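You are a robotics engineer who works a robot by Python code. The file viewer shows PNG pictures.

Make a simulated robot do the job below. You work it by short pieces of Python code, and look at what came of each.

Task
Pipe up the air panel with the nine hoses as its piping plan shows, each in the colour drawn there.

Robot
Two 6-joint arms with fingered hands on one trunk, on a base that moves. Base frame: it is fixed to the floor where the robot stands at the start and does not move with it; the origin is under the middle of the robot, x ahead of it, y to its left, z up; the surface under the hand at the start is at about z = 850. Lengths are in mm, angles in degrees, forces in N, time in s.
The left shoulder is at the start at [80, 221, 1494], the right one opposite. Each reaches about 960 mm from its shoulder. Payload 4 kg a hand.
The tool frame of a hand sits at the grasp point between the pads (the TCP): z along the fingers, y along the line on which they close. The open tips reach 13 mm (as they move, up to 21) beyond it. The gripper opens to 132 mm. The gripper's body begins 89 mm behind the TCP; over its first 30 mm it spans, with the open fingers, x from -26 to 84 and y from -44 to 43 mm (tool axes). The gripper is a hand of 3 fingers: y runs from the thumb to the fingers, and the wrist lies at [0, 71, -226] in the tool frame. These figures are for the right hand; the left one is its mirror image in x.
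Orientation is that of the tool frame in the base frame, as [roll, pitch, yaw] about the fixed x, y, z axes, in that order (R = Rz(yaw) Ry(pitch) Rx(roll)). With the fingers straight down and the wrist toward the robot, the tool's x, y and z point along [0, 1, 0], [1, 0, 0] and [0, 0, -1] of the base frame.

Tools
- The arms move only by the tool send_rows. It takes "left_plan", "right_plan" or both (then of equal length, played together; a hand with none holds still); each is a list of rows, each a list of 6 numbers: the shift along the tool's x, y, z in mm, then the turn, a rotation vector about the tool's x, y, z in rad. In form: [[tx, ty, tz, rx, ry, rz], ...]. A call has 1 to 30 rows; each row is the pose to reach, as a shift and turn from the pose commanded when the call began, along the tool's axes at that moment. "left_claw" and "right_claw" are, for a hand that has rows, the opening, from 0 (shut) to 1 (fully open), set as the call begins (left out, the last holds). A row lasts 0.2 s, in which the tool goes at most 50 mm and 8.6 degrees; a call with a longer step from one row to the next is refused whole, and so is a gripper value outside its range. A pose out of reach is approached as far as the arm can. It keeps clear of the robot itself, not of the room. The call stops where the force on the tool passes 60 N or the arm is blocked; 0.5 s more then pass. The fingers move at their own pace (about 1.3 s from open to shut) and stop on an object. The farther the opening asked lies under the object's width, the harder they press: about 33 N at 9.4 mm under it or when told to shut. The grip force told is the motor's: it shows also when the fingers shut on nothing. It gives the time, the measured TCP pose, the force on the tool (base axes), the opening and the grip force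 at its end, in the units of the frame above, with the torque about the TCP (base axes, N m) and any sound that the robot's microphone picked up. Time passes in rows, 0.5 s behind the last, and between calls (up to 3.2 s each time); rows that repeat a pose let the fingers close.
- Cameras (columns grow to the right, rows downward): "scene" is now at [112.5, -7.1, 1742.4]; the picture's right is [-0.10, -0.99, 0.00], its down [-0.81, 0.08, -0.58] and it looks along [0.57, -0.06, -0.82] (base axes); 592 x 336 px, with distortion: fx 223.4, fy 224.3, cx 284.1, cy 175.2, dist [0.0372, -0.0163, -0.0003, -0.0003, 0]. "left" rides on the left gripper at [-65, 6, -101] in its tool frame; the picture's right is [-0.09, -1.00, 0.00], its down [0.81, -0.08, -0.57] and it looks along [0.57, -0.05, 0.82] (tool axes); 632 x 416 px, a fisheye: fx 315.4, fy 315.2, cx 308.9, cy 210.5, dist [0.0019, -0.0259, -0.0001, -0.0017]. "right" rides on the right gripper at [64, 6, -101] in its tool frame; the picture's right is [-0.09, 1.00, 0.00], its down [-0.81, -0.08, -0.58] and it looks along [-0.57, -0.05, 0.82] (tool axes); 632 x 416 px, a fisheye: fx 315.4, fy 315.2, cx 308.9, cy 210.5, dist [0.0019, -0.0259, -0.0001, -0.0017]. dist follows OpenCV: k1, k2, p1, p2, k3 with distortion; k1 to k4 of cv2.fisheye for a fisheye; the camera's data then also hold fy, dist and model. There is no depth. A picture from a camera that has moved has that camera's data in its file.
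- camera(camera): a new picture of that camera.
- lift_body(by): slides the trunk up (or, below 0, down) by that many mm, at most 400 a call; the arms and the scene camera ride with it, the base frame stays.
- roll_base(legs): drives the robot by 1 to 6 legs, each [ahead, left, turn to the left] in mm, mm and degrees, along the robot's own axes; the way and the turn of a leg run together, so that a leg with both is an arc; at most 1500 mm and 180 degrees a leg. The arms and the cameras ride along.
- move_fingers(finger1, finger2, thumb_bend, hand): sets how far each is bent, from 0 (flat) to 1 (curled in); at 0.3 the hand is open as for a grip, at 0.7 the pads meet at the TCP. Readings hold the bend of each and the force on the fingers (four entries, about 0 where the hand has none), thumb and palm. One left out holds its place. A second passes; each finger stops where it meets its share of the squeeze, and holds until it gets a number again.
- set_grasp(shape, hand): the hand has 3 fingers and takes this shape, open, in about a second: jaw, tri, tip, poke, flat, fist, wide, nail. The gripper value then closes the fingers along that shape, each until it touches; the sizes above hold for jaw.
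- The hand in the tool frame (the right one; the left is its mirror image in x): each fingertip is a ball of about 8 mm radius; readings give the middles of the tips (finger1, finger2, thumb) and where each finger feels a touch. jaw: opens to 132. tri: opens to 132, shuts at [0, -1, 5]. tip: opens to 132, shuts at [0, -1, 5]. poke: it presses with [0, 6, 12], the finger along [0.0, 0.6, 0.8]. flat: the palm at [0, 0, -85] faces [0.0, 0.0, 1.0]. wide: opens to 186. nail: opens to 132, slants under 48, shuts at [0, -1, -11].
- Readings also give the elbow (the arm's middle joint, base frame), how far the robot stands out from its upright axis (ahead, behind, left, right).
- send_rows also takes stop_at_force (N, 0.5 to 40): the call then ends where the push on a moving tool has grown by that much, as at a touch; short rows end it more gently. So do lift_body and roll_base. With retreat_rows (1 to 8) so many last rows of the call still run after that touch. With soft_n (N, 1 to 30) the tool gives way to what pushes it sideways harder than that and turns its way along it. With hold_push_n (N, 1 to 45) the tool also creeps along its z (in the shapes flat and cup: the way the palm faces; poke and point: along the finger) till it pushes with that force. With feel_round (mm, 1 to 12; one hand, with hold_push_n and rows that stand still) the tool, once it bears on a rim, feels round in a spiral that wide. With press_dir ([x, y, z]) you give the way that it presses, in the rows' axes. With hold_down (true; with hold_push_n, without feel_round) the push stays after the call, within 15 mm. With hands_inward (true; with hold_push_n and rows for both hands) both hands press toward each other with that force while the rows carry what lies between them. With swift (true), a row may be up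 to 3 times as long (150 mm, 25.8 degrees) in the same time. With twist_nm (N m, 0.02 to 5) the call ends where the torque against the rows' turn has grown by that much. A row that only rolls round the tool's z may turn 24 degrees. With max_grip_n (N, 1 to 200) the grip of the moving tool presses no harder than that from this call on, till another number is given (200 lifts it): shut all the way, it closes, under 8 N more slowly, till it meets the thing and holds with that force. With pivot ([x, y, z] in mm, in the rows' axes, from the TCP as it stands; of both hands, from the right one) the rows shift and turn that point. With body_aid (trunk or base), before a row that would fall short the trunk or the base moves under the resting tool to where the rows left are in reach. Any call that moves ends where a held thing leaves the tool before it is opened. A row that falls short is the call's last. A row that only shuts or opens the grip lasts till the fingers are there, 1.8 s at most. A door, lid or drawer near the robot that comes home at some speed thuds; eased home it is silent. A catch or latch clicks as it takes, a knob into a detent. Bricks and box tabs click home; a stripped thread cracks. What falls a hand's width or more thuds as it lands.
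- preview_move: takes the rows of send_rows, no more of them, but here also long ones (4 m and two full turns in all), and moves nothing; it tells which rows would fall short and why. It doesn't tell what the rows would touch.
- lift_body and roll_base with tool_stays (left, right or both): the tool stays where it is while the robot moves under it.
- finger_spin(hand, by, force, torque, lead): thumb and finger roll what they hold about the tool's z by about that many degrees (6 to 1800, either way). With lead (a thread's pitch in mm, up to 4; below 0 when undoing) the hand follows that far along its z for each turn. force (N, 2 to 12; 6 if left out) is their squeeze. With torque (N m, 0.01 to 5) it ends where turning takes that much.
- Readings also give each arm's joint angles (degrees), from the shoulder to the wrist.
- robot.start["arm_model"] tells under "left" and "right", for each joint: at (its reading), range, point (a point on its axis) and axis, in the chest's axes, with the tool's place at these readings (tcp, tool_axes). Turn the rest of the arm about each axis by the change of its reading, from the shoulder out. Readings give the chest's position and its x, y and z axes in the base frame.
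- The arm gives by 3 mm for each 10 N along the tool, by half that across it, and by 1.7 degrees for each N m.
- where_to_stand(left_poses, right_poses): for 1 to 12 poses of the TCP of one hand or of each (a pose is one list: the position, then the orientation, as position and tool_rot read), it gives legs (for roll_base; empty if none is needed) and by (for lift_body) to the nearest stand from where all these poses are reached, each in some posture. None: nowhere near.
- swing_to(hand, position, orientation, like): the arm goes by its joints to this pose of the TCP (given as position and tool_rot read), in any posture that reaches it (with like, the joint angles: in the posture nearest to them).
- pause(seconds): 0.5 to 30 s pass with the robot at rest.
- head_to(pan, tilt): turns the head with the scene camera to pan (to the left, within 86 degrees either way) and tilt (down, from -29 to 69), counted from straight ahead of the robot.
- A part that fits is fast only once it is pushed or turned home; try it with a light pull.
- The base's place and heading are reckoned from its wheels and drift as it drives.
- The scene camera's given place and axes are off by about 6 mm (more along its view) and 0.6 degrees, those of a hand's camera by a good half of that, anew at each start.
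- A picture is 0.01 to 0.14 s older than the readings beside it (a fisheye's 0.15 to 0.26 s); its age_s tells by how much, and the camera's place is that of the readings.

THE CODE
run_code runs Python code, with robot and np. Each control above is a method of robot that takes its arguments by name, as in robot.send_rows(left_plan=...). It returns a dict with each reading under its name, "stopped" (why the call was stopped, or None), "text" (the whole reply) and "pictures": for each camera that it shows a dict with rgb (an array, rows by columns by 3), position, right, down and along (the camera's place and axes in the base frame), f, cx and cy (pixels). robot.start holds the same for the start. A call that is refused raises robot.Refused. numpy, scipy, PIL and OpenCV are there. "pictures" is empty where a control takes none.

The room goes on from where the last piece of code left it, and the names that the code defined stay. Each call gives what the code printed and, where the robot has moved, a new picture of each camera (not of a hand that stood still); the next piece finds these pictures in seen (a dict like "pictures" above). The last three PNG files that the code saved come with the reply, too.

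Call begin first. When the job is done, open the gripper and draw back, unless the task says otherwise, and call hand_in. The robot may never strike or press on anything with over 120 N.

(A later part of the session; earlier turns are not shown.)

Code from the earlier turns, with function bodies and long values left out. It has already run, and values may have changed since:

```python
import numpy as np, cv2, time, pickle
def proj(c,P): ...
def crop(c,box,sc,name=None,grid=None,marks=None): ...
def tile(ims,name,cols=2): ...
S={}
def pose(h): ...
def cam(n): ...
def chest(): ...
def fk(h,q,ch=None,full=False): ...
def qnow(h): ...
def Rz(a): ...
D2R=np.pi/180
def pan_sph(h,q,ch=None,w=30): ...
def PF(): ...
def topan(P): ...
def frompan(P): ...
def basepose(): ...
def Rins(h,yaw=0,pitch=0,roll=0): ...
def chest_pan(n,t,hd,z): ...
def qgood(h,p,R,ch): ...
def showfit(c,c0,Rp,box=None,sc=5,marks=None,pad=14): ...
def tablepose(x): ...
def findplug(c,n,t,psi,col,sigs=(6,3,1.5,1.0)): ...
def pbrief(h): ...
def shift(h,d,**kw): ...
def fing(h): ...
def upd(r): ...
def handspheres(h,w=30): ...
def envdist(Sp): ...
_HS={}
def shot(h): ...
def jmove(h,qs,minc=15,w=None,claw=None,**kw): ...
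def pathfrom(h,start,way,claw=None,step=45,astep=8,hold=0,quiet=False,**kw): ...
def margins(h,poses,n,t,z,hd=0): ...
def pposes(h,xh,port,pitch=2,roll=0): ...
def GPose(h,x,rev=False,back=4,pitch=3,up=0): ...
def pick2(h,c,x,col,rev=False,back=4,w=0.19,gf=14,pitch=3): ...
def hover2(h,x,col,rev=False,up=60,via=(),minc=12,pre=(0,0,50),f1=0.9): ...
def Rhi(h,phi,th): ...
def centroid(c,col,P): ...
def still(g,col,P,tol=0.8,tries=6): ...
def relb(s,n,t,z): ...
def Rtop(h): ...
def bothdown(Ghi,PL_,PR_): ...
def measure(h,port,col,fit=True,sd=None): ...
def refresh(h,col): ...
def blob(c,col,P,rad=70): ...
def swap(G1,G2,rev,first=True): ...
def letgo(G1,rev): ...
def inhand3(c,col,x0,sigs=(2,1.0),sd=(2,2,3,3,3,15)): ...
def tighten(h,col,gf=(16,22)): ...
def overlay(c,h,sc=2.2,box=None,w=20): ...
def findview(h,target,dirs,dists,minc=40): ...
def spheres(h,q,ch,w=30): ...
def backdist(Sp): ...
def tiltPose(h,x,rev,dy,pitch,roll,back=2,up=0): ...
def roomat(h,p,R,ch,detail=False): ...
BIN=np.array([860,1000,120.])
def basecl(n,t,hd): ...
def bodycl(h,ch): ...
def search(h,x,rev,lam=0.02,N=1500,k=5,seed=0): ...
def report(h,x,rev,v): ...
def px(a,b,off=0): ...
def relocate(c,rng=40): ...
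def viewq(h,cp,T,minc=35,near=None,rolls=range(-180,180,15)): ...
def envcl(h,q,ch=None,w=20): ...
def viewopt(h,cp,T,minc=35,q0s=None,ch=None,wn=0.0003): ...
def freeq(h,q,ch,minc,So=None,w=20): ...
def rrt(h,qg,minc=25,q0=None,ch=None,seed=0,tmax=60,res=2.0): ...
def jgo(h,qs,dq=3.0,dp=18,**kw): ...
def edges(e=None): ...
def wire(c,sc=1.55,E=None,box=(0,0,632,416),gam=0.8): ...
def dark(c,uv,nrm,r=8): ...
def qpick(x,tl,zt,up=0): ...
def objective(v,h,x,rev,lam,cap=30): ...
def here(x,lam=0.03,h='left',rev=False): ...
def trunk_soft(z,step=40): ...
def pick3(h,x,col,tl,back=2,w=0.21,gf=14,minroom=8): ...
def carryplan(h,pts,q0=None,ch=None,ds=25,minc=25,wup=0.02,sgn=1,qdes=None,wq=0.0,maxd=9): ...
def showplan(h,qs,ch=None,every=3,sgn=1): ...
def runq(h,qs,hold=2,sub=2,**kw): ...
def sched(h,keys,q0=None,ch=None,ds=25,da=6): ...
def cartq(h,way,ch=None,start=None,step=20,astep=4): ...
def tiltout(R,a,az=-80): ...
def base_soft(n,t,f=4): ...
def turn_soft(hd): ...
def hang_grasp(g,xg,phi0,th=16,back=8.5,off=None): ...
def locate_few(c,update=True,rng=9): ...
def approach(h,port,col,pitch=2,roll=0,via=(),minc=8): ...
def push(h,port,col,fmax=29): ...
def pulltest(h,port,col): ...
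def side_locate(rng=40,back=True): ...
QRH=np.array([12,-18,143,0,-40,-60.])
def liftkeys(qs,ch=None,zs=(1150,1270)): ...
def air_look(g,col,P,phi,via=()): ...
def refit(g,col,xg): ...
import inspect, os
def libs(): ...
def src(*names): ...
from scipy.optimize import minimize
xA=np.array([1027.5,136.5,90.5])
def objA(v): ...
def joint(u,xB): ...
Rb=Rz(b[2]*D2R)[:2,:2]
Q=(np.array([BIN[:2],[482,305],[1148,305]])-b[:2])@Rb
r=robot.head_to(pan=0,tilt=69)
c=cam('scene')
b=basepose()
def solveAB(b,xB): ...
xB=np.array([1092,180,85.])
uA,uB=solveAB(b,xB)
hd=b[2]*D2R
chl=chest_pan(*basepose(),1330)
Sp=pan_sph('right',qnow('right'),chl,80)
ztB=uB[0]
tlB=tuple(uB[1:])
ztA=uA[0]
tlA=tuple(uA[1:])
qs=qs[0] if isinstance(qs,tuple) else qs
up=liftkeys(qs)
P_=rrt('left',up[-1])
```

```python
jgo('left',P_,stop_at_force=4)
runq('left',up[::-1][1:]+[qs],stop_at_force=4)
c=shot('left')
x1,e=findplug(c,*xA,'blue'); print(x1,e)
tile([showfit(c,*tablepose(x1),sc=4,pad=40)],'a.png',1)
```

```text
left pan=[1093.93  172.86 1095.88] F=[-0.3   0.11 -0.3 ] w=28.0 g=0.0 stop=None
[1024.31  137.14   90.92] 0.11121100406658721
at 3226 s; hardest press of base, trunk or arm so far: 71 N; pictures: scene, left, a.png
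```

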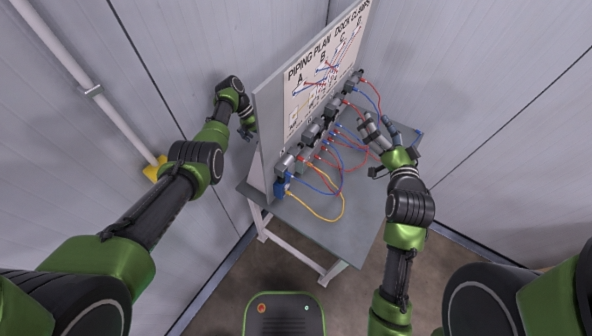

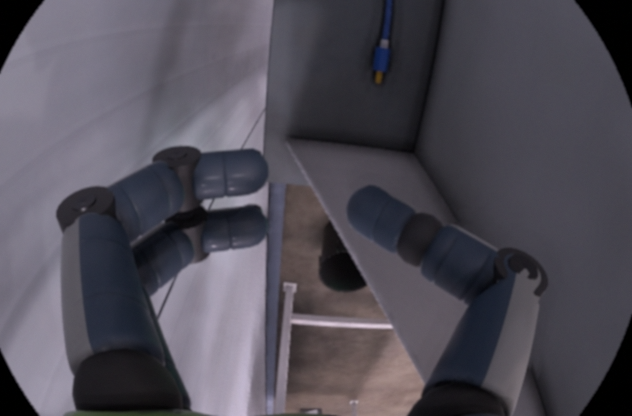

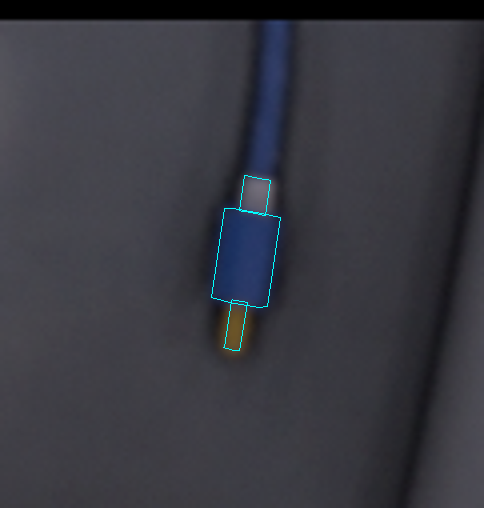

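```python
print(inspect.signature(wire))
trunk_soft(1410)
c=shot('left'); x1,e=findplug(c,*x1,'blue',sigs=(3,1.5,1.0)); print(x1,e)
try: wire(c,'a.png')
except Exception as ex: print(ex); src('wire')
qA=qpick(x1,tlA,ztA); print(qA)
q0=qnow('left'); pth=[q0+(qA-q0)*k for k in np.linspace(0,1,13)[1:]]
showplan('left',pth,every=1)
```

```text
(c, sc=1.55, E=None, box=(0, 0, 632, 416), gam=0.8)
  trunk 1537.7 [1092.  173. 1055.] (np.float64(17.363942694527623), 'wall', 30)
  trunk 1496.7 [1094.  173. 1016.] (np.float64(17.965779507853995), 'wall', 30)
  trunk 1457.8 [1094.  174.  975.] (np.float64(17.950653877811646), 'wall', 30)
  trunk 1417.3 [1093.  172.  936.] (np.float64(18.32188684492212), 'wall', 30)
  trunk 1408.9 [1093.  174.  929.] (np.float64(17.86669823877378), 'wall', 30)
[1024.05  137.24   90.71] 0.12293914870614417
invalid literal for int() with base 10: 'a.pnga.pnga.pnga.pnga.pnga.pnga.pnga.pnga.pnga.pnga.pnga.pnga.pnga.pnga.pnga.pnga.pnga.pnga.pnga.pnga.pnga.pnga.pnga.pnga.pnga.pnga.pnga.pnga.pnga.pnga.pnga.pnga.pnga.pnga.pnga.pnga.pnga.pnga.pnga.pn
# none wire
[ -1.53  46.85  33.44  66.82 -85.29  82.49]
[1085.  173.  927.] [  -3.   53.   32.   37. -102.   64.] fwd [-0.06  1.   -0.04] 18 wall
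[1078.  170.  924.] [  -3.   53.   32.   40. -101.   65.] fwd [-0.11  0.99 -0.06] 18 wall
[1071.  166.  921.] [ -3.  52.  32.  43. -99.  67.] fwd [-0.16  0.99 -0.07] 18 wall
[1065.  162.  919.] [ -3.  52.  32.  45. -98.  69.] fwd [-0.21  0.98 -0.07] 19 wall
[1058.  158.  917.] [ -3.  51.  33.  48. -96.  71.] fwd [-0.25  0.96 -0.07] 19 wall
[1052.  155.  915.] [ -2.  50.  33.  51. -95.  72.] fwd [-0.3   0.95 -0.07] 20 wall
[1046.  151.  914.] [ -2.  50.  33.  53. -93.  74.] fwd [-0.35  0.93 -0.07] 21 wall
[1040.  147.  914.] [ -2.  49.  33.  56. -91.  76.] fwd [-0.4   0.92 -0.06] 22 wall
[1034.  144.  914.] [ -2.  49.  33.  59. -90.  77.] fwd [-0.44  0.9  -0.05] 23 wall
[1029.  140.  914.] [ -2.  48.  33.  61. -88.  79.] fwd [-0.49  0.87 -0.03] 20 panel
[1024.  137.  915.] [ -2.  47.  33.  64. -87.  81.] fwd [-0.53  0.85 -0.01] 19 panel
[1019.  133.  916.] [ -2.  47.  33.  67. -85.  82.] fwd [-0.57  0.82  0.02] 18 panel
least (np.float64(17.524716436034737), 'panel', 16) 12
at 3240 s; hardest press of base, trunk or arm so far: 71 N; pictures: scene, right, left
```

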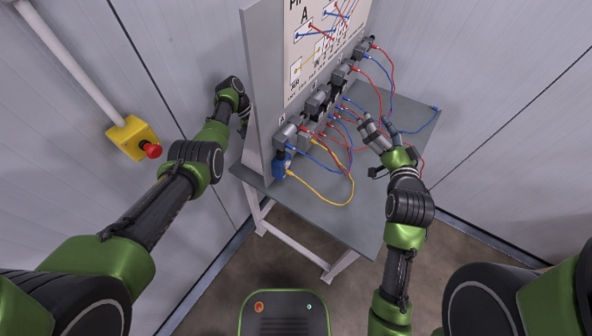

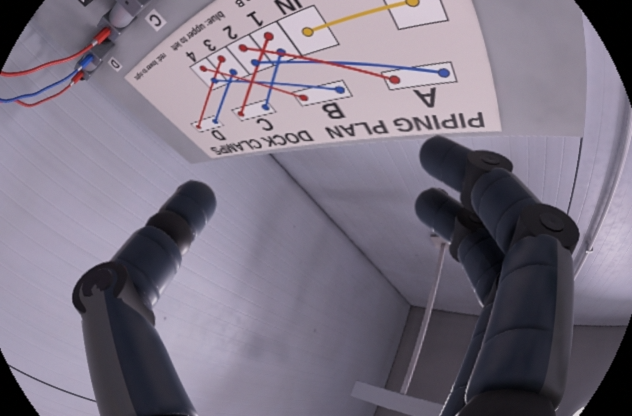

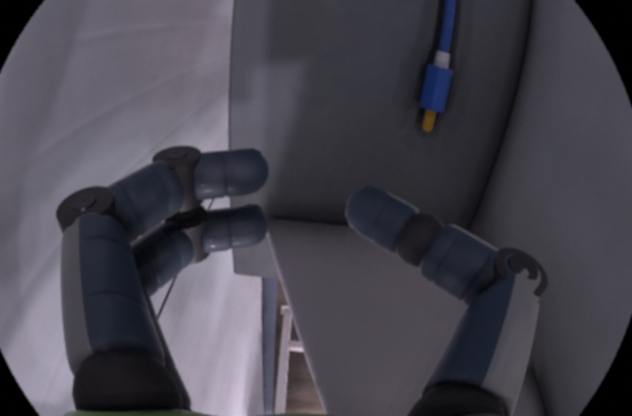

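```python
TIPS=np.array([[-12,9,-11.],[12,9,-11],[0,-10,-11]])
def hookPose(x,dy,pit,rol,gap=18,back=6,up=1.0):
    R=Rins('left',x[2]+dy,pit,rol); Rp=PF().T@R; B=TIPS@Rp.T
    k=int(B[:,0].argmax()); c=np.array([x[0]-gap,x[1]-back,858+up])-B[k]; c[2]+=B[k,2]-B[:,2].min()
    return (frompan(c),R),k,B+c
def hookroom(u,x,b=None,detail=False,**kw):
    b=basepose() if b is None else b; ch=chest_pan(*b,min(u[0],1584)); (p,R),k,B=hookPose(x,*u[1:4],**kw)
    q,m=qgood('left',p,R,ch)
    if q is None: return 300-m
    D=backdist(pan_sph('left',q,ch,0)); cl=min(v.min() for v in D.values())
    if detail: return np.round(u),np.round(q),round(m),k,np.round(B-[x[0],x[1],850]).tolist(),{k:(round(v.min()),int(v.argmin())) for k,v in D.items()}
    return -min(cl,25)+3*max(0,7-m)+2*max(0,32-q[2])+4*max(0,B[k,2]-860)+0.002*(u[2]**2+u[3]**2)+max(0,30-bodycl('left',ch))
out=[]
for dy in (10,30,50,70,90):
    for z in (1350,1280):
        u0=np.array([z,dy,0,20.])
        o=minimize(hookroom,u0,args=(x1,),method='Nelder-Mead',options=dict(initial_simplex=np.vstack([u0,u0+np.diag([-30,8,6,5.])]))); out.append((o.fun,o.x))
out.sort(key=lambda a:a[0])
for f,u in out: print(round(f,1),hookroom(u,x1,detail=True))
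wire(c,1.5)
```

```text
-12.0 (array([1312.,   45.,   26.,   38.]), array([ -0.,  47.,  32.,  81., -82., 106.]), 20, 0, [[-18.0, -6.0, 9.0], [-34.0, 9.0, 19.0], [-32.0, -13.0, 25.0]], {'wall': (16, 48), 'panel': (18, 16), 'parts': (42, 8), 'gusset': (16, 52), 'estop': (69, 62), 'conduit': (191, 62), 'table': (30, 2)})
-11.4 (array([1305.,   48.,   30.,   35.]), array([ -1.,  48.,  32.,  79., -80., 112.]), 20, 0, [[-18.0, -6.0, 9.0], [-34.0, 8.0, 21.0], [-32.0, -15.0, 25.0]], {'wall': (16, 48), 'panel': (18, 7), 'parts': (41, 8), 'gusset': (16, 52), 'estop': (69, 62), 'conduit': (191, 62), 'table': (31, 23)})
-11.2 (array([1300.,   50.,   32.,   38.]), array([ -0.,  45.,  37.,  81., -79., 116.]), 25, 0, [[-18.0, -6.0, 9.0], [-34.0, 7.0, 22.0], [-31.0, -15.0, 25.0]], {'wall': (16, 48), 'panel': (18, 7), 'parts': (41, 8), 'gusset': (16, 52), 'estop': (88, 62), 'conduit': (209, 62), 'table': (27, 23)})
-10.4 (array([1267.,   42.,   22.,   40.]), array([ -0.,  44.,  45.,  81., -85., 111.]), 30, 0, [[-18.0, -6.0, 9.0], [-33.0, 10.0, 18.0], [-33.0, -11.0, 25.0]], {'wall': (15, 48), 'panel': (15, 16), 'parts': (42, 7), 'gusset': (15, 26), 'estop': (120, 62), 'conduit': (239, 62), 'table': (29, 2)})
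13.9 (array([1323.,   13.,   -2.,   19.]), array([ -6.,  51.,  32.,  58., -99.,  74.]), 16, 0, [[-18.0, -6.0, 10.0], [-24.0, 17.0, 9.0], [-38.0, 2.0, 16.0]], {'wall': (50, 32), 'panel': (-13, 16), 'parts': (33, 17), 'gusset': (-13, 54), 'estop': (59, 62), 'conduit': (181, 62), 'table': (36, 8)})
14.2 (array([1329.,   14.,   -2.,   20.]), array([ -6.,  51.,  32.,  58., -98.,  74.]), 17, 0, [[-18.0, -6.0, 10.0], [-24.0, 17.0, 9.0], [-38.0, 1.0, 16.0]], {'wall': (51, 32), 'panel': (-13, 16), 'parts': (34, 17), 'gusset': (-13, 53), 'estop': (58, 62), 'conduit': (180, 62), 'table': (36, 8)})
36.5 (array([1259.,   91.,    1.,   19.]), array([-14.,  25.,  89.,  20., -58., 160.]), 12, 0, [[-18.0, -6.0, 9.0], [-42.0, -7.0, 9.0], [-29.0, -24.0, 15.0]], {'wall': (147, 23), 'panel': (-23, 51), 'parts': (-7, 43), 'gusset': (-36, 48), 'estop': (206, 53), 'conduit': (309, 34), 'table': (37, 1)})
36.5 (array([1329.,   91.,    0.,   19.]), array([-14.,  23.,  81.,  23., -48., 155.]), 17, 0, [[-18.0, -6.0, 9.0], [-42.0, -7.0, 9.0], [-30.0, -24.0, 15.0]], {'wall': (147, 23), 'panel': (-24, 51), 'parts': (-9, 43), 'gusset': (-36, 48), 'estop': (196, 55), 'conduit': (306, 53), 'table': (37, 1)})
36.5 (array([1212.,   91.,    1.,   19.]), array([-14.,  28.,  93.,  19., -64., 163.]), 9, 0, [[-18.0, -6.0, 9.0], [-42.0, -7.0, 10.0], [-29.0, -24.0, 15.0]], {'wall': (146, 23), 'panel': (-21, 51), 'parts': (-4, 48), 'gusset': (-36, 48), 'estop': (206, 34), 'conduit': (308, 34), 'table': (37, 1)})
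36.6 (array([1182.,   91.,    5.,   19.]), array([-13.,  31.,  94.,  21., -69., 165.]), 7, 0, [[-18.0, -6.0, 9.0], [-42.0, -7.0, 11.0], [-29.0, -24.0, 16.0]], {'wall': (141, 23), 'panel': (-12, 52), 'parts': (6, 41), 'gusset': (-36, 25), 'estop': (201, 34), 'conduit': (303, 32), 'table': (37, 1)})
at 3240 s; hardest press of base, trunk or arm so far: 71 N; pictures: none, as the robot has not moved
```

```python
r=robot.set_grasp(shape='poke',hand='left'); upd(r)
print(r['text'][:1800])
c=shot('left'); crop(c,[0,0,632,416],1.5,'a.png')
```

```text
time_s: 3241.5
left_position: [1040.3, 206.9, 929.1]
left_tool_rot: [178.7, 1.5, 92.5]
left_ft_force: [-0.7, -0.1, 0.5]
left_wrist_torque: [0.02, -0.01, -0.02]
left_grip_width: 0.0
left_grasp_force: 0.1
left_shape: poke
left_bend: [0.75, 0.74, 0.7]
left_finger forces: [0.0, 0.0, 0.1, 0.0, 0.0, 0.1]
left_fingertips: [[-12.5, 12.9, -20.1], [12.1, 13.2, -20.0], [0.2, 25.7, -10.4]]
left_joint angles: [-3.3, 53.9, 0.0, 31.9, 34.5, -103.8, 62.1]
left_elbow: [921.8, 501.6, 1220.9]
right_position: [645.5, 141.7, 1228.6]
right_tool_rot: [58.8, 59.5, 31.3]
right_ft_force: [0.5, 0.5, 1.0]
right_wrist_torque: [0.0, 0.03, -0.02]
right_grip_width: 79.4
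right_grasp_force: 0.1
right_shape: jaw
right_bend: [0.46, 0.46, 0.46]
right_finger forces: [0.1, 0.1, 0.0, 0.0, 0.0, 0.0]
right_fingertips: [[11.7, 47.0, 5.8], [-12.3, 47.8, 4.8], [-0.2, -47.9, 3.2]]
right_joint angles: [11.0, -18.8, 0.0, 142.6, -2.1, -38.1, -58.0]
right_elbow: [350.6, 592.8, 1042.7]
trunk travel left (down, up): [-661.0, 179.0]
robot x, y, heading: [517.5, 707.0, -53.6]
stands out: [795.0, 290.0, 296.0, 329.0]
chest position: [521.9, 707.3, 1408.9]
chest axes: [[0.5899, -0.8075, -0.0025], [0.8075, 0.5899, 0.0002], [0.0013, -0.0021, 1.0]]
head pan, tilt: [-0.1, 58.0]
hardest press of base, trunk or arm so far: 71 N
stops so far: 1
at 3242 s; hardest press of base, trunk or arm so far: 71 N; pictures: scene, left, a.png
```

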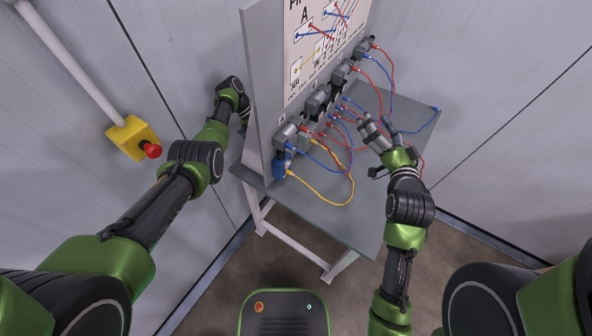

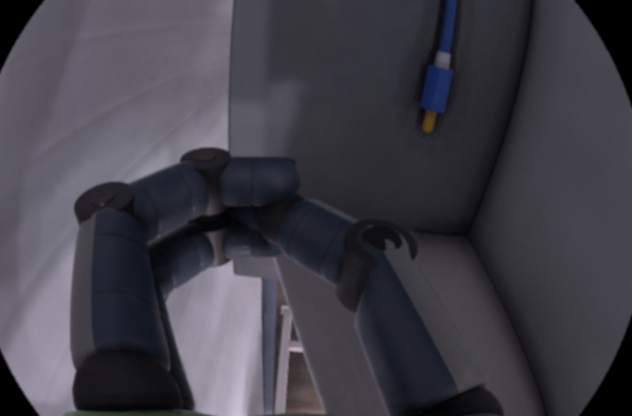

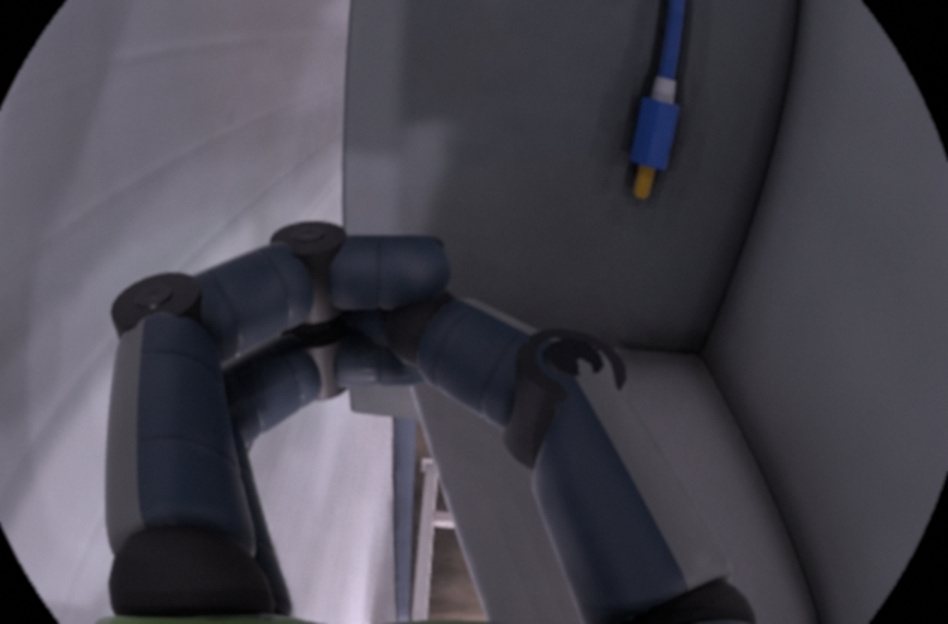

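```python
upd(robot.pause(seconds=1.5))
print(S['left_bend'],S['left_fingertips'],S['left_finger forces'])
c=shot('left'); crop(c,[0,0,632,416],1.5,'a.png')
```

```text
[0.75, 0.75, 0.75] [[-12.9, 12.5, -22.2], [11.7, 14.0, -20.4], [0.1, 25.6, -13.9]] [0.0, 0.0, 0.1, 0.1, 0.0, 0.0]
at 3243 s; hardest press of base, trunk or arm so far: 71 N; pictures: scene, a.png
```

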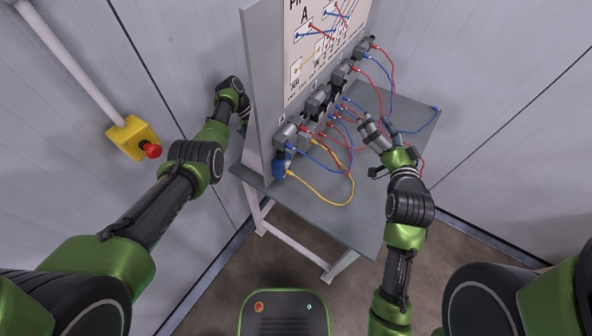

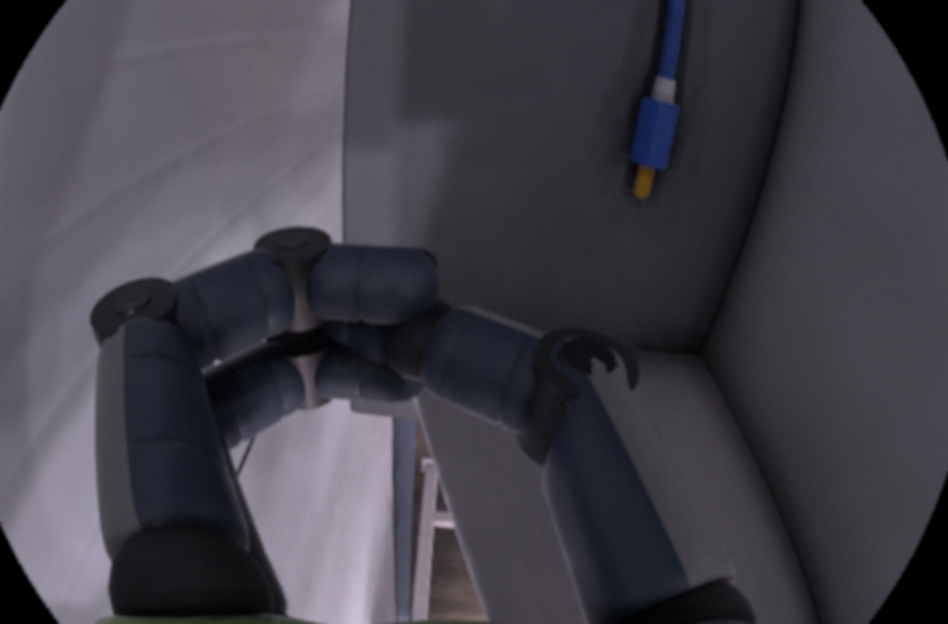

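```python
upd(robot.send_rows(left_plan=[[0]*6]*8,left_claw=1.0))
print(S['left_bend'],S['left_fingertips'],S['left_finger forces'],S['left_grip_width'])
c=shot('left'); crop(c,[0,0,632,416],1.5,'a.png')
```

```text
[0.75, 0.75, 0.75] [[-12.9, 12.5, -22.2], [11.7, 14.0, -20.4], [0.1, 25.6, -13.9]] [0.0, 0.0, 0.0, 0.1, 0.1, 0.0] 0.0
at 3245 s; hardest press of base, trunk or arm so far: 71 N; pictures: scene, a.png
```

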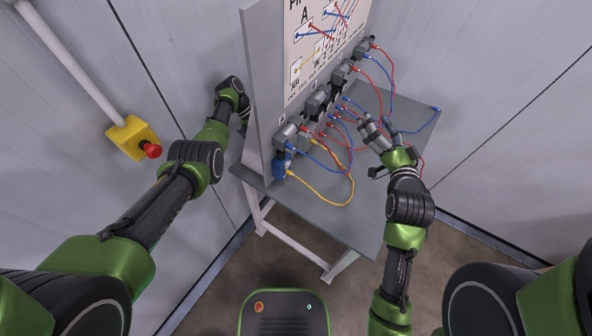

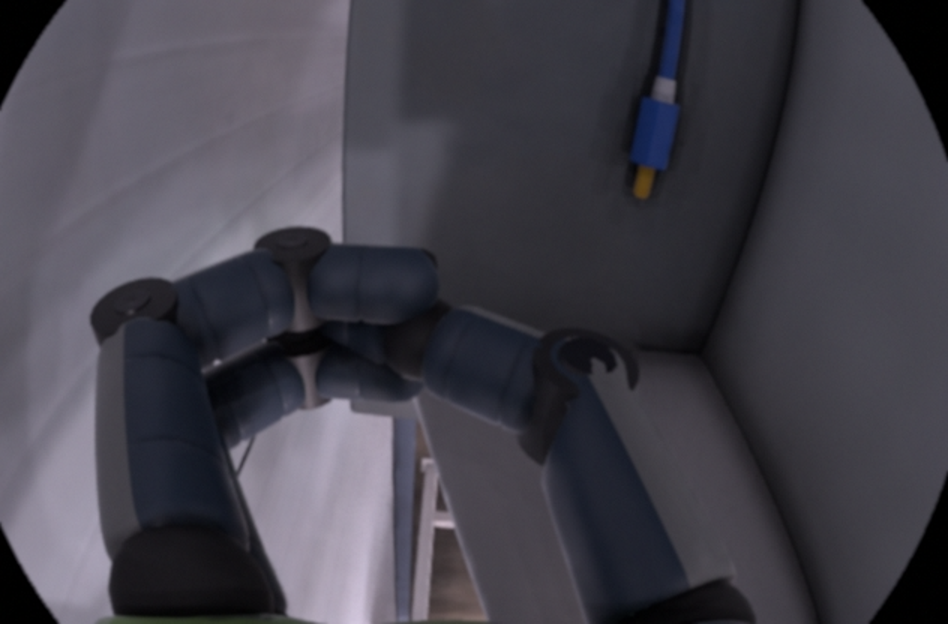

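```python
upd(robot.set_grasp(shape='jaw',hand='left')); upd(robot.pause(seconds=1))
print(S['left_bend'],S['left_fingertips'],S['left_grip_width'])
for k in range(2):
    upd(robot.move_fingers(finger1=0.9,finger2=0.9,thumb_bend=0.3,hand='left')); print(S['left_bend'],S['left_fingertips'],S['left_finger forces'])
for k in range(2):
    upd(robot.move_fingers(thumb_bend=0.68,hand='left')); print(S['left_bend'],S['left_fingertips'],S['left_finger forces'])
c=shot('left'); crop(c,[0,0,632,416],1.5,'a.png')
```

```text
[0.3, 0.3, 0.3] [[-11.5, 74.5, 6.2], [12.2, 74.1, 4.9], [-0.3, -75.5, 3.7]] 131.5
[0.66, 0.66, 0.3] [[-12.2, 13.1, 7.7], [11.7, 12.9, 8.0], [-0.3, -75.5, 3.7]] [0.0, 0.0, 0.1, 0.0, 0.0, 0.0]
[0.86, 0.86, 0.3] [[-11.7, -16.0, -16.9], [12.2, -15.2, -16.9], [-0.3, -75.5, 3.7]] [0.0, 0.0, 0.1, 0.0, 0.1, 0.0]
[0.9, 0.9, 0.67] [[-12.5, -18.4, -24.9], [11.9, -18.5, -26.2], [0.1, -18.9, 6.5]] [0.1, 0.0, 0.0, 0.0, 0.0, 0.0]
[0.9, 0.9, 0.67] [[-11.9, -17.7, -25.3], [11.9, -18.5, -26.2], [0.4, -16.2, 5.6]] [0.0, 0.1, 0.0, 0.0, 0.0, 0.0]
at 3252 s; hardest press of base, trunk or arm so far: 71 N; pictures: scene, left, a.png
```

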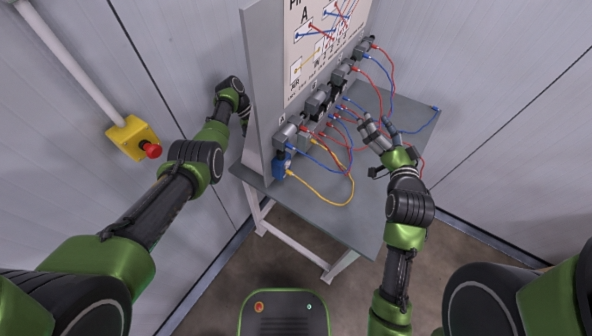

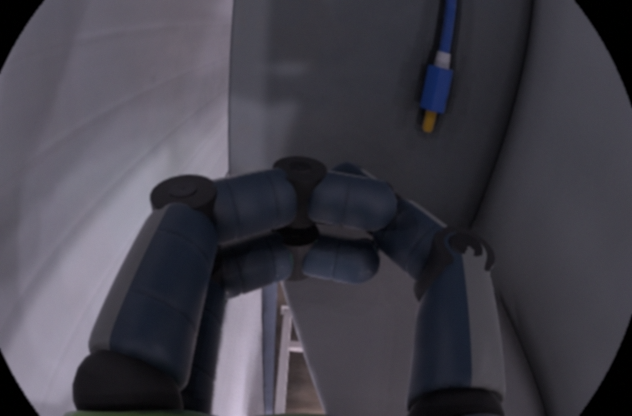

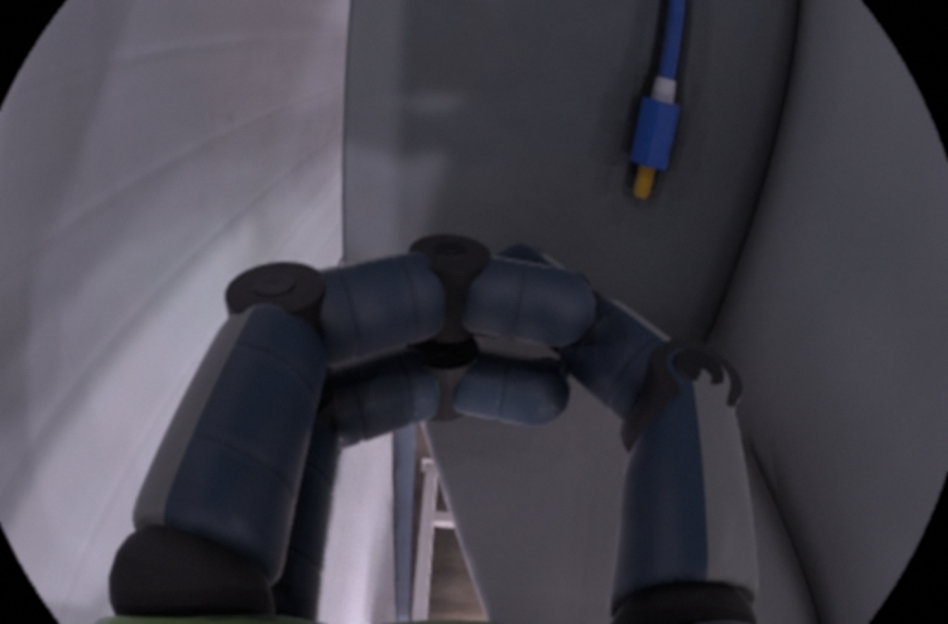

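```python
for k in range(2): upd(robot.move_fingers(finger1=1.0,finger2=1.0,hand='left'))
print(S['left_bend'],S['left_fingertips'],S['left_finger forces'],S['left_shape'])
c=shot('left'); crop(c,[0,0,632,416],1.5,'a.png')
TH0=np.array(S['left_fingertips'][2])
def hookspheres():
    L=[]; f=np.array(S['left_fingertips'][0])
    for x in(-12,12): L+=[(x,f[1],f[2],8),(x,-3,-22,9),(x,12,-26,9),(x,26,-31,10),(x,28,-48,11),(x,30,-66,11),(x,30,-84,12)]
    L+=[(0,TH0[1],TH0[2],8),(0,-29,-10,9),(0,-51,-33,10),(0,-45,-50,11),(0,-37,-67,11),(0,-30,-84,12)]
    return np.vstack([np.array(L,float),handspheres('left',0)[20:]])
_HS[('left',-1,S.get('left_shape'))]=hookspheres()
def hookPose(x,dy,pit,rol,gap=18,back=5,up=1.0):
    R=Rins('left',x[2]+dy,pit,rol); return frompan([x[0]-gap,x[1]-back,858+up])-R@TH0,R
def hookroom(u,x,detail=False,**kw):
    ch=chest_pan(*basepose(),min(u[0],1584)); p,R=hookPose(x,*u[1:4],**kw); q,m=qgood('left',p,R,ch)
    if q is None: return 300-m
    Sp=pan_sph('left',q,ch,-1); D=backdist(Sp); cl=min(v.min() for v in D.values()); low=(Sp[:14,2]-Sp[:14,3]).min()-850
    if detail: return np.round(u),np.round(q),round(m),round(low),{k:(round(v.min()),int(v.argmin())) for k,v in D.items()}
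    return -min(cl,25)+3*max(0,7-m)+2*max(0,32-q[2])+2*max(0,16-low)+0.002*(u[2]**2+u[3]**2)+max(0,30-bodycl('left',ch))
out=[]
for dy in (10,30,50):
    for z in (1370,1300):
        u0=np.array([z,dy,0,20.])
        o=minimize(hookroom,u0,args=(x1,),method='Nelder-Mead',options=dict(initial_simplex=np.vstack([u0,u0+np.diag([-30,8,6,5.])]))); out.append((o.fun,o.x))
out.sort(key=lambda a:a[0])
for f,u in out: print(round(f,1),hookroom(u,x1,detail=True))
```

```text
[1.0, 1.0, 0.68] [[-12.1, -21.9, -44.2], [11.9, -22.4, -43.9], [0.1, -13.3, 3.9]] [0.0, 0.1, 0.0, 0.1, 0.0, 0.0] fingers
-14.0 (array([1367.,   31.,    0.,   23.]), array([ -2.,  47.,  32.,  64., -86.,  80.]), 20, 16, {'wall': (32, 32), 'panel': (15, 16), 'parts': (57, 7), 'gusset': (15, 53), 'estop': (43, 62), 'conduit': (164, 62), 'table': (42, 14)})
-14.0 (array([1367.,   31.,    0.,   23.]), array([ -2.,  47.,  32.,  64., -86.,  80.]), 20, 16, {'wall': (32, 32), 'panel': (15, 16), 'parts': (57, 7), 'gusset': (15, 26), 'estop': (44, 62), 'conduit': (164, 62), 'table': (42, 14)})
-12.9 (array([1311.,   24.,    2.,   23.]), array([ -3.,  52.,  32.,  62., -95.,  83.]), 20, 16, {'wall': (20, 32), 'panel': (14, 16), 'parts': (57, 16), 'gusset': (14, 53), 'estop': (50, 62), 'conduit': (172, 62), 'table': (42, 14)})
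-12.8 (array([1311.,   24.,    2.,   23.]), array([ -3.,  52.,  32.,  62., -95.,  83.]), 20, 16, {'wall': (19, 32), 'panel': (14, 16), 'parts': (58, 16), 'gusset': (14, 54), 'estop': (50, 62), 'conduit': (173, 62), 'table': (42, 14)})
-11.6 (array([1348.,   34.,    5.,   26.]), array([ -1.,  48.,  32.,  67., -87.,  86.]), 20, 12, {'wall': (22, 48), 'panel': (20, 16), 'parts': (61, 7), 'gusset': (20, 53), 'estop': (45, 62), 'conduit': (167, 62), 'table': (42, 14)})
-11.5 (array([1288.,   22.,    0.,   23.]), array([ -2.,  51.,  38.,  63., -99.,  85.]), 16, 16, {'wall': (18, 32), 'panel': (13, 16), 'parts': (55, 16), 'gusset': (13, 54), 'estop': (72, 62), 'conduit': (194, 62), 'table': (42, 14)})
at 3254 s; hardest press of base, trunk or arm so far: 71 N; pictures: scene, left, a.png
```

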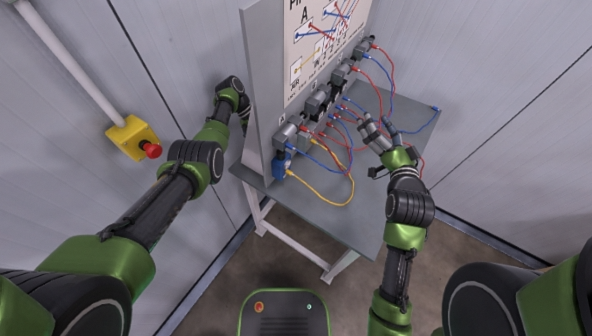

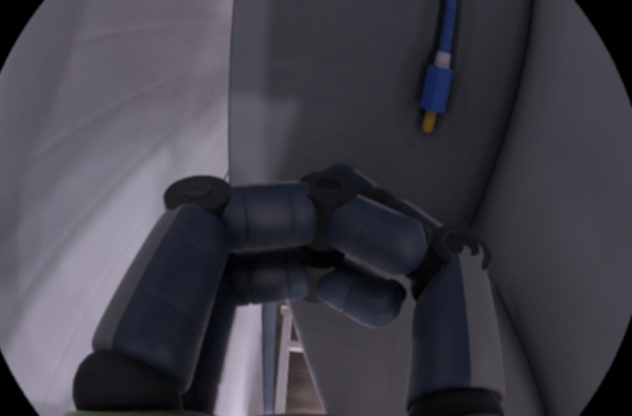

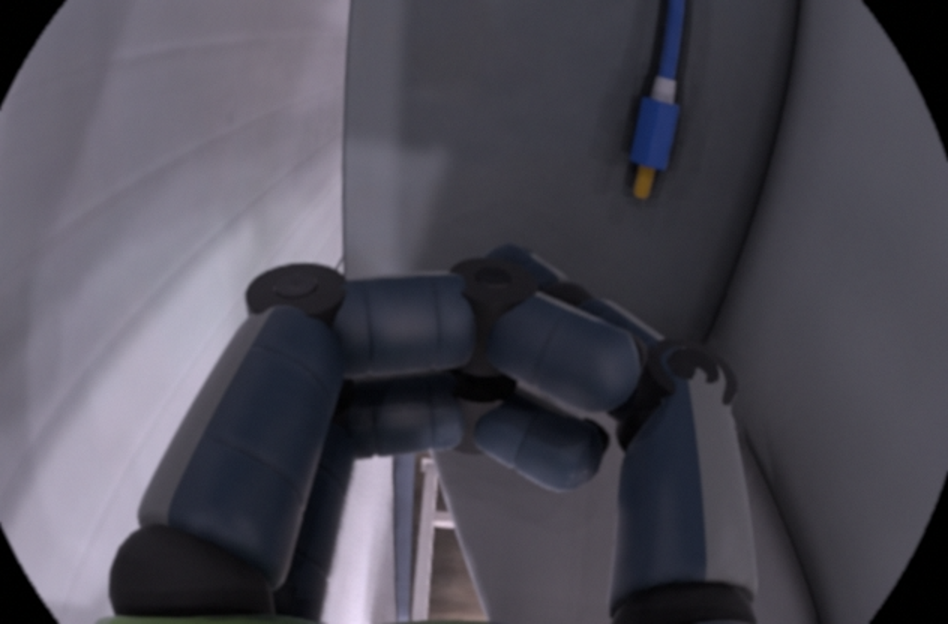

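```python
sv=S['left_shape']; S['left_shape']='nail'
for xx in ([1070,130,85],[1085,128,85],[1100,126,85],[1085,128,70],[1100,126,70],[1085,128,100],[1115,124,80]):
    print(xx); here(np.array(xx,float),0.05)
S['left_shape']=sv
```

```text
[1070, 130, 85]
  here: [ 583.  687.  -55. 1304.   12.  -11.    7.] q=[ -3.  55.  32.  47. -99.  63.] m=16 {'wall': (15, 30), 'panel': (44, 16), 'parts': (74, 16), 'gusset': (15, 55), 'estop': (42, 62), 'conduit': (164, 62), 'table': (43, 8)} base=32 body=217
[1085, 128, 85]
  here: [ 583.  687.  -55. 1311.   13.  -11.    3.] q=[ -3.  55.  32.  44. -96.  63.] m=19 {'wall': (16, 30), 'panel': (57, 16), 'parts': (86, 16), 'gusset': (16, 54), 'estop': (39, 62), 'conduit': (161, 62), 'table': (44, 8)} base=32 body=217
[1100, 126, 85]
  here: [ 583.  687.  -55. 1289.   16.   -9.   -0.] q=[ -3.  57.  32.  40. -96.  68.] m=19 {'wall': (13, 30), 'panel': (64, 59), 'parts': (93, 58), 'gusset': (13, 55), 'estop': (42, 62), 'conduit': (164, 62), 'table': (45, 7)} base=32 body=217
[1085, 128, 70]
  here: [583. 687. -55. 886. -61. -90.  57.] q=-57.0 m=-57 None base=32 body=100
[1100, 126, 70]
  here: [583. 687. -55. 885. -70. -90.  47.] q=-57.0 m=-57 None base=32 body=100
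[1085, 128, 100]
  here: [ 583.  687.  -55. 1312.    9.   -7.    5.] q=[ -3.  55.  32.  45. -91.  73.] m=20 {'wall': (16, 30), 'panel': (60, 16), 'parts': (96, 16), 'gusset': (16, 54), 'estop': (39, 62), 'conduit': (161, 62), 'table': (44, 8)} base=32 body=217
[1115, 124, 80]
  here: [583. 687. -55. 886. -73. -90.  54.] q=-58.0 m=-58 None base=32 body=100
at 3254 s; hardest press of base, trunk or arm so far: 71 N; pictures: none, as the robot has not moved
```

```python
uH=np.array([1360,32,2,24.5]); print(hookroom(uH,x1,detail=True))
chH=chest_pan(*basepose(),uH[0]); qH,m=qgood('left',*hookPose(x1,*uH[1:]),chH)
q0=qnow('left'); pth=[q0+(qH-q0)*k for k in np.linspace(0,1,15)[1:]]
cl=[envcl('left',q,None,-1) for q in pth]; print([(round(a),b) for a,b,_ in cl])
assert min(a for a,_,_ in cl)>12
runq('left',pth,stop_at_force=3)
def thumb(): 
    p,R=pose('left'); return topan(p+R@np.array(S['left_fingertips'][2]))
print('thumb',thumb())
c=shot('left'); x2,e=findplug(c,*x1,'blue',sigs=(3,1.5,1.0)); print(x2,e)
crop(c,[0,0,632,416],1.5,'a.png',marks=proj(c,frompan(np.array([[x1[0],x1[1],856],[x1[0]-18,x1[1]-5,850],[964,137,850],[964,100,850],[964,170,850],[964,137,900]]))))
```

```text
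(array([1360.,   32.,    2.,   24.]), array([ -2.,  48.,  31.,  65., -86.,  81.]), 19, 15, {'wall': (27, 48), 'panel': (17, 16), 'parts': (58, 7), 'gusset': (17, 26), 'estop': (42, 62), 'conduit': (163, 62), 'table': (42, 14)})
[(18, 'wall'), (18, 'wall'), (19, 'wall'), (19, 'wall'), (20, 'wall'), (20, 'wall'), (21, 'wall'), (22, 'wall'), (23, 'wall'), (24, 'wall'), (22, 'panel'), (20, 'panel'), (18, 'panel'), (16, 'panel')]
left pan=[1018.98  137.29  906.28] F=[-0.49  0.31  0.1 ] w=35.2 g=0.0 stop=None
thumb [1007.35  130.04  908.32]
[1024.64  136.68   90.35] 0.1367038304023922
at 3260 s; hardest press of base, trunk or arm so far: 71 N; pictures: scene, left, a.png
```

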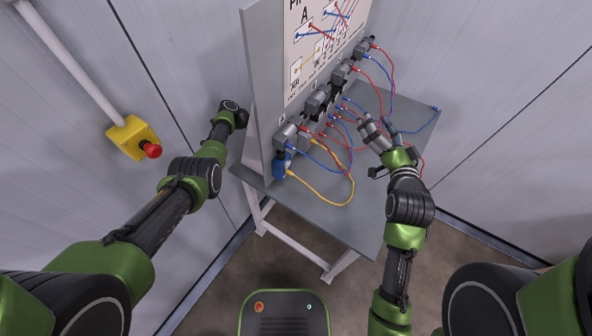

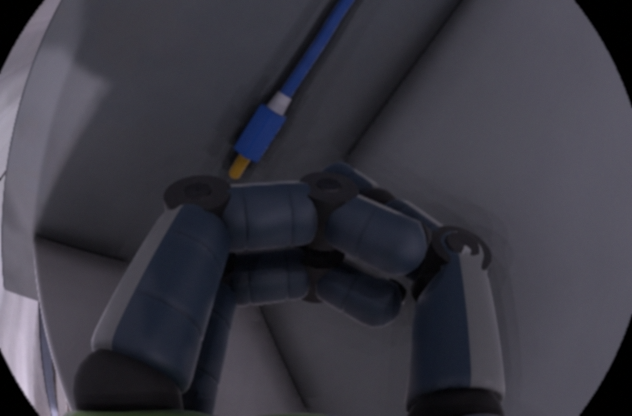

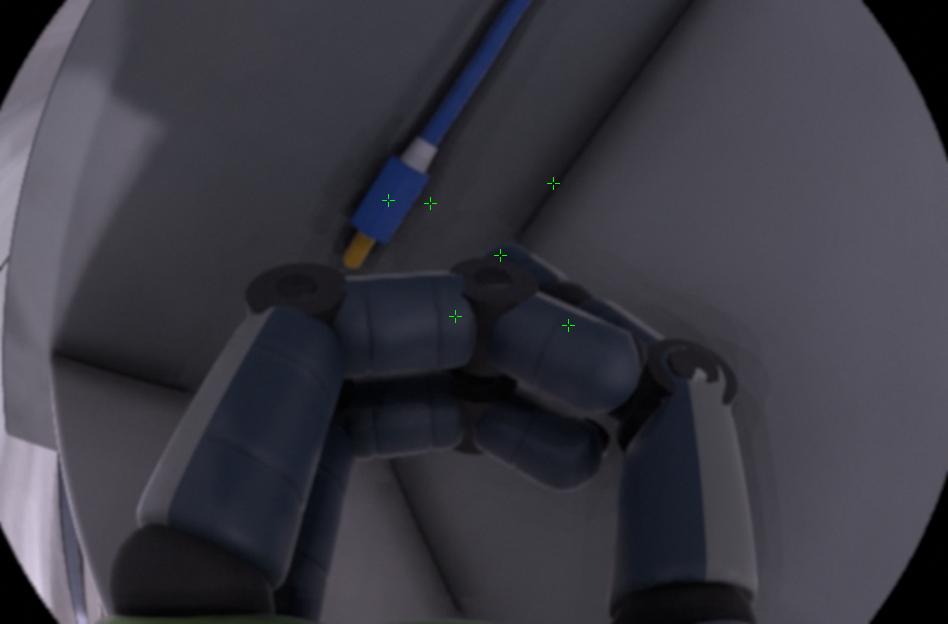

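```python
trunk_soft(1372,20)
print(thumb())
R_=pose('left')[1]
shift('left',[1006.3-thumb()[0],131-thumb()[1],0],quiet=True,hold=2)
r=shift('left',[0,0,-18],step=1.5,stop_at_force=2.5,quiet=True); print(r['stopped'],thumb(),fing('left'))
shift('left',[0,0,2.0],step=2,quiet=True,hold=2); print(thumb(),pbrief('left'),fing('left'))
zT=thumb()[2]; TH0=np.array(S['left_fingertips'][2])
def sweep(a,b,n=14):
    W=[]
    for k in np.linspace(0,1,n+1)[1:]:
        u=np.array(a)+(np.array(b)-np.array(a))*k; R=Rins('left',90.5+u[2],u[3],u[4]); W.append((frompan([u[0],u[1],zT])-R@TH0,R))
    return W
W=sweep([1006.3,131,32,2,24.5],[1072,138,16,-4,7])
for p,R in W[::2]:
    q,m=qgood('left',p,R,chest()); print(np.round(q),round(m),envcl('left',q,None,-1))
```

```text
trunk 1388.5 [1018.  137.  887.] (np.float64(16.86032055589328), 'panel', 16)
  trunk 1371.6 [1020.  137.  871.] (np.float64(16.846204560689102), 'panel', 16)
[1008.44  129.61  873.34]
stopped in row 12 (left hand): the force on the tool changed by as much as was asked; the commanded pose now lies on the row's line, as far along as the tool got [1007.42  131.7   859.84] tips=[[-12.1, -21.9, -44.2], [11.9, -22.4, -43.9], [-0.6, -11.7, 3.8]] ff=[0.0, 0.0, 0.0, 0.0, 1.1, 0.0] touch=[None, None, [-6.2, -13.4, 14.2]]
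[1007.25  131.62  859.07] left pan=[1018.53  139.21  858.18] F=[-0.51 -0.19  0.3 ] w=35.5 g=0.0 stop=None tips=[[-12.1, -21.9, -44.2], [11.9, -22.4, -43.9], [-0.4, -12.7, 4.9]] ff=[0.0, 0.0, 0.0, 0.1, 0.0, 0.0] touch=None
[ -2.  55.  16.  64. -83.  73.] 4 (np.float64(17.939312576393604), 'estop', 62)
Traceback (most recent call last):
  File "code289", line 15, in <module>
    q,m=qgood('left',p,R,chest()); print(np.round(q),round(m),envcl('left',q,None,-1))
                                         ~~~~~~~~^^^
TypeError: loop of ufunc does not support argument 0 of type NoneType which has no callable rint method
at 3268 s; hardest press of base, trunk or arm so far: 71 N; pictures: scene, right, left
```

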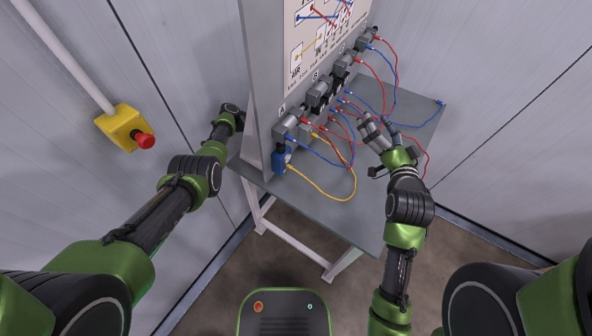

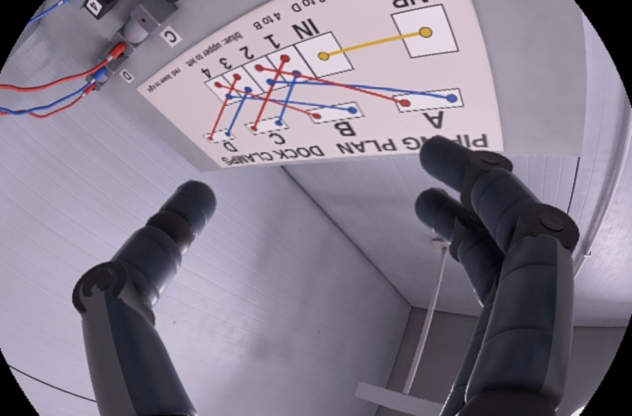

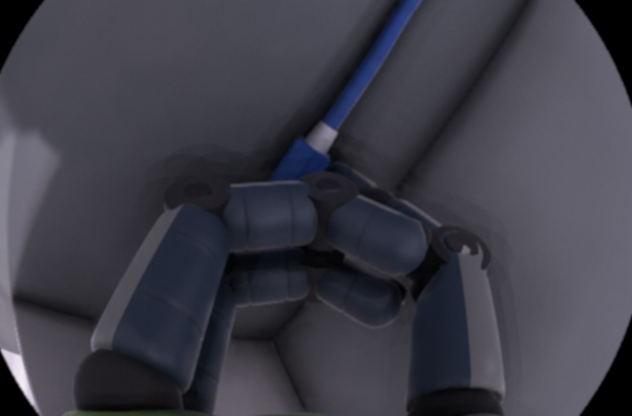

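```python
def sweepcost(v,detail=False):
    z,te,dy,pit,rol=v; ch=chest_pan(*basepose(),z); worst=0; L=[]
    for p,R in [sweep([1006.3,131,32,2,24.5],[1006.3,131,32,2,24.5],1)[0]]+sweep([1006.3,131,32,2,24.5],[1072,te,dy,pit,rol],4):
        q,m=qgood('left',p,R,ch)
        if q is None: return 400-m
        cl=envcl('left',q,ch,-1); L.append((np.round(q).tolist(),round(m),round(cl[0]),cl[1:]))
        worst=max(worst,100-min(cl[0],25)+3*max(0,7-m)+2*max(0,34-q[2]))
    if detail: return L
    return worst+0.01*(te-138)**2
v0=np.array([1310,138,20,-6,8.])
o=minimize(sweepcost,v0,method='Nelder-Mead',options=dict(initial_simplex=np.vstack([v0,v0+np.diag([-25,8,6,5,4.])]),maxfev=500)); vS=o.x; print(vS,o.fun)
for l in sweepcost(vS,True): print(l)
```

```text
[1351.58  138.     32.8    -7.92   10.37] 83.50256214320684
([-2.0, 47.0, 34.0, 65.0, -87.0, 83.0], 22, 16, ('gusset', 53))
([-2.0, 46.0, 38.0, 61.0, -87.0, 84.0], 26, 21, ('gusset', 26))
([-1.0, 45.0, 42.0, 58.0, -87.0, 84.0], 28, 20, ('wall', 30))
([-1.0, 44.0, 45.0, 54.0, -87.0, 84.0], 28, 18, ('wall', 30))
([-1.0, 43.0, 48.0, 51.0, -86.0, 84.0], 29, 17, ('wall', 30))
at 3268 s; hardest press of base, trunk or arm so far: 71 N; pictures: none, as the robot has not moved
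```

```python
shift('left',[0,0,25],step=6,quiet=True,hold=2); print(thumb(),qnow('left'))
trunk_soft(1352,20); print(thumb(),qnow('left'))
zT=859.8
W0=sweep([1006.3,131,32,2,24.5],[1006.3,131,32,2,24.5],1)
pathfrom('left',pose('left'),W0,step=2,hold=2,quiet=True,stop_at_force=2.5); print(thumb(),fing('left'))
a_=np.array([1006.3,131,32,2,24.5]); b_=np.r_[1072,vS[1:]]
r=pathfrom('left',pose('left'),sweep(a_,(a_+b_)/2,10),step=4,hold=2,quiet=True,stop_at_force=3); print(r['stopped'],thumb(),fing('left'),pbrief('left'))
```

```text
[1004.9   129.58  885.44] [ -2.   45.5  38.1  64.9 -88.4  85.4]
  trunk 1356.0 [1016.  137.  865.] (np.float64(12.545455810915769), 'panel', 16)
  trunk 1349.6 [1017.  137.  861.] (np.float64(14.051276601294148), 'panel', 16)
[1005.6   129.77  861.47] [ -2.   45.5  38.   64.9 -88.4  85.3]
[1006.1   131.89  860.24] tips=[[-12.1, -21.9, -44.2], [11.9, -22.4, -43.9], [-0.4, -12.7, 4.9]] ff=[0.0, 0.0, 0.1, 0.1, 0.1, 0.1] touch=None
None [1040.2   134.47  859.59] tips=[[-12.1, -21.9, -44.2], [11.9, -22.4, -43.9], [-0.1, -11.7, 4.6]] ff=[0.0, 0.0, 0.0, 0.0, 0.7, 0.0] touch=[None, None, [4.3, -13.0, 13.8]] left pan=[1050.6   141.48  860.48] F=[0.41 0.49 0.8 ] w=34.7 g=0.1 stop=None
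at 3276 s; hardest press of base, trunk or arm so far: 71 N; pictures: scene, right, left
```

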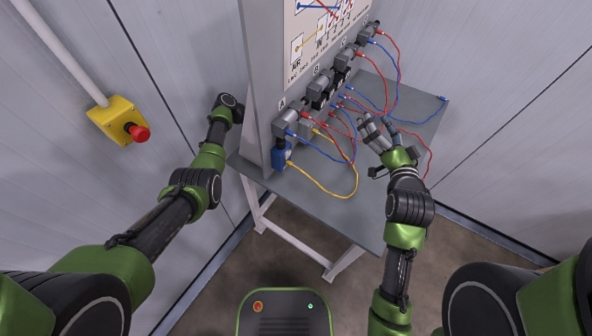

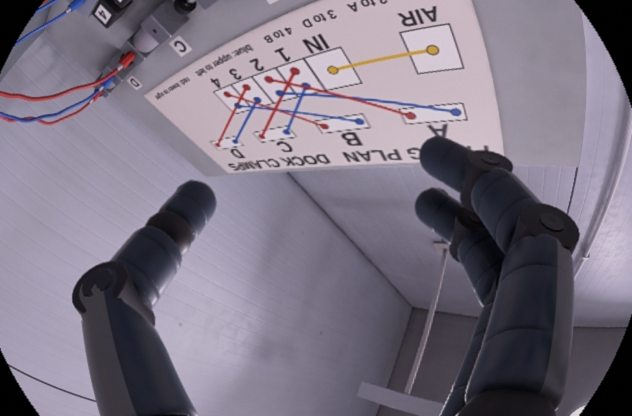

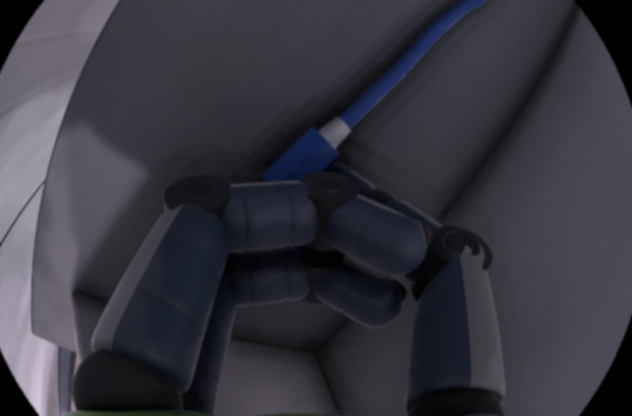

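```python
zT=860.2
m_=(a_+b_)/2; b2=b_.copy(); b2[1]=128
W=sweep(m_,b2,10)
for p,R in W[1::4]:
    q,m=qgood('left',p,R,chest()); print(np.round(q),round(m),envcl('left',q,None,-1))
r=pathfrom('left',pose('left'),W,step=4,hold=2,quiet=True,stop_at_force=3); print(r['stopped'],thumb(),fing('left'))
cprev=shot('left')
shift('left',[-4,0,0],step=2,quiet=True,hold=1)
trunk_soft(1400,25)
c=shot('left'); x2,e=findplug(c,1085,122,60,'blue'); print(x2,e)
tile([showfit(c,*tablepose(x2),sc=3,pad=60)],'a.png',1); crop(cprev,[0,0,632,416],1,'b.png')
```

```text
[ -1.  45.  42.  56. -86.  84.] 29 (np.float64(19.203937713484493), 'wall', 30)
[ -1.  45.  42.  54. -85.  83.] 30 (np.float64(18.011528963207866), 'wall', 30)
[ -1.  46.  43.  51. -84.  83.] 31 (np.float64(17.407506812375686), 'wall', 30)
stopped in row 4 (left hand): the force on the tool changed by as much as was asked; the commanded pose now lies on the row's line, as far along as the tool got [1048.8   136.8   860.25] tips=[[-12.1, -21.9, -44.2], [11.9, -22.4, -43.9], [-0.2, -9.5, 2.8]] ff=[0.0, 0.1, 0.1, 0.0, 0.6, 0.0] touch=[None, None, [5.3, -10.8, 13.3]]
  trunk 1372.9 [1052.  141.  885.] (np.float64(19.24784031809687), 'gusset', 27)
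  trunk 1399.4 [1053.  141.  911.] (np.float64(22.270248428153252), 'gusset', 27)
[1067.72  130.94   18.91] 0.383380982730658
at 3283 s; hardest press of base, trunk or arm so far: 71 N; pictures: scene, right, left, a.png, b.png
```

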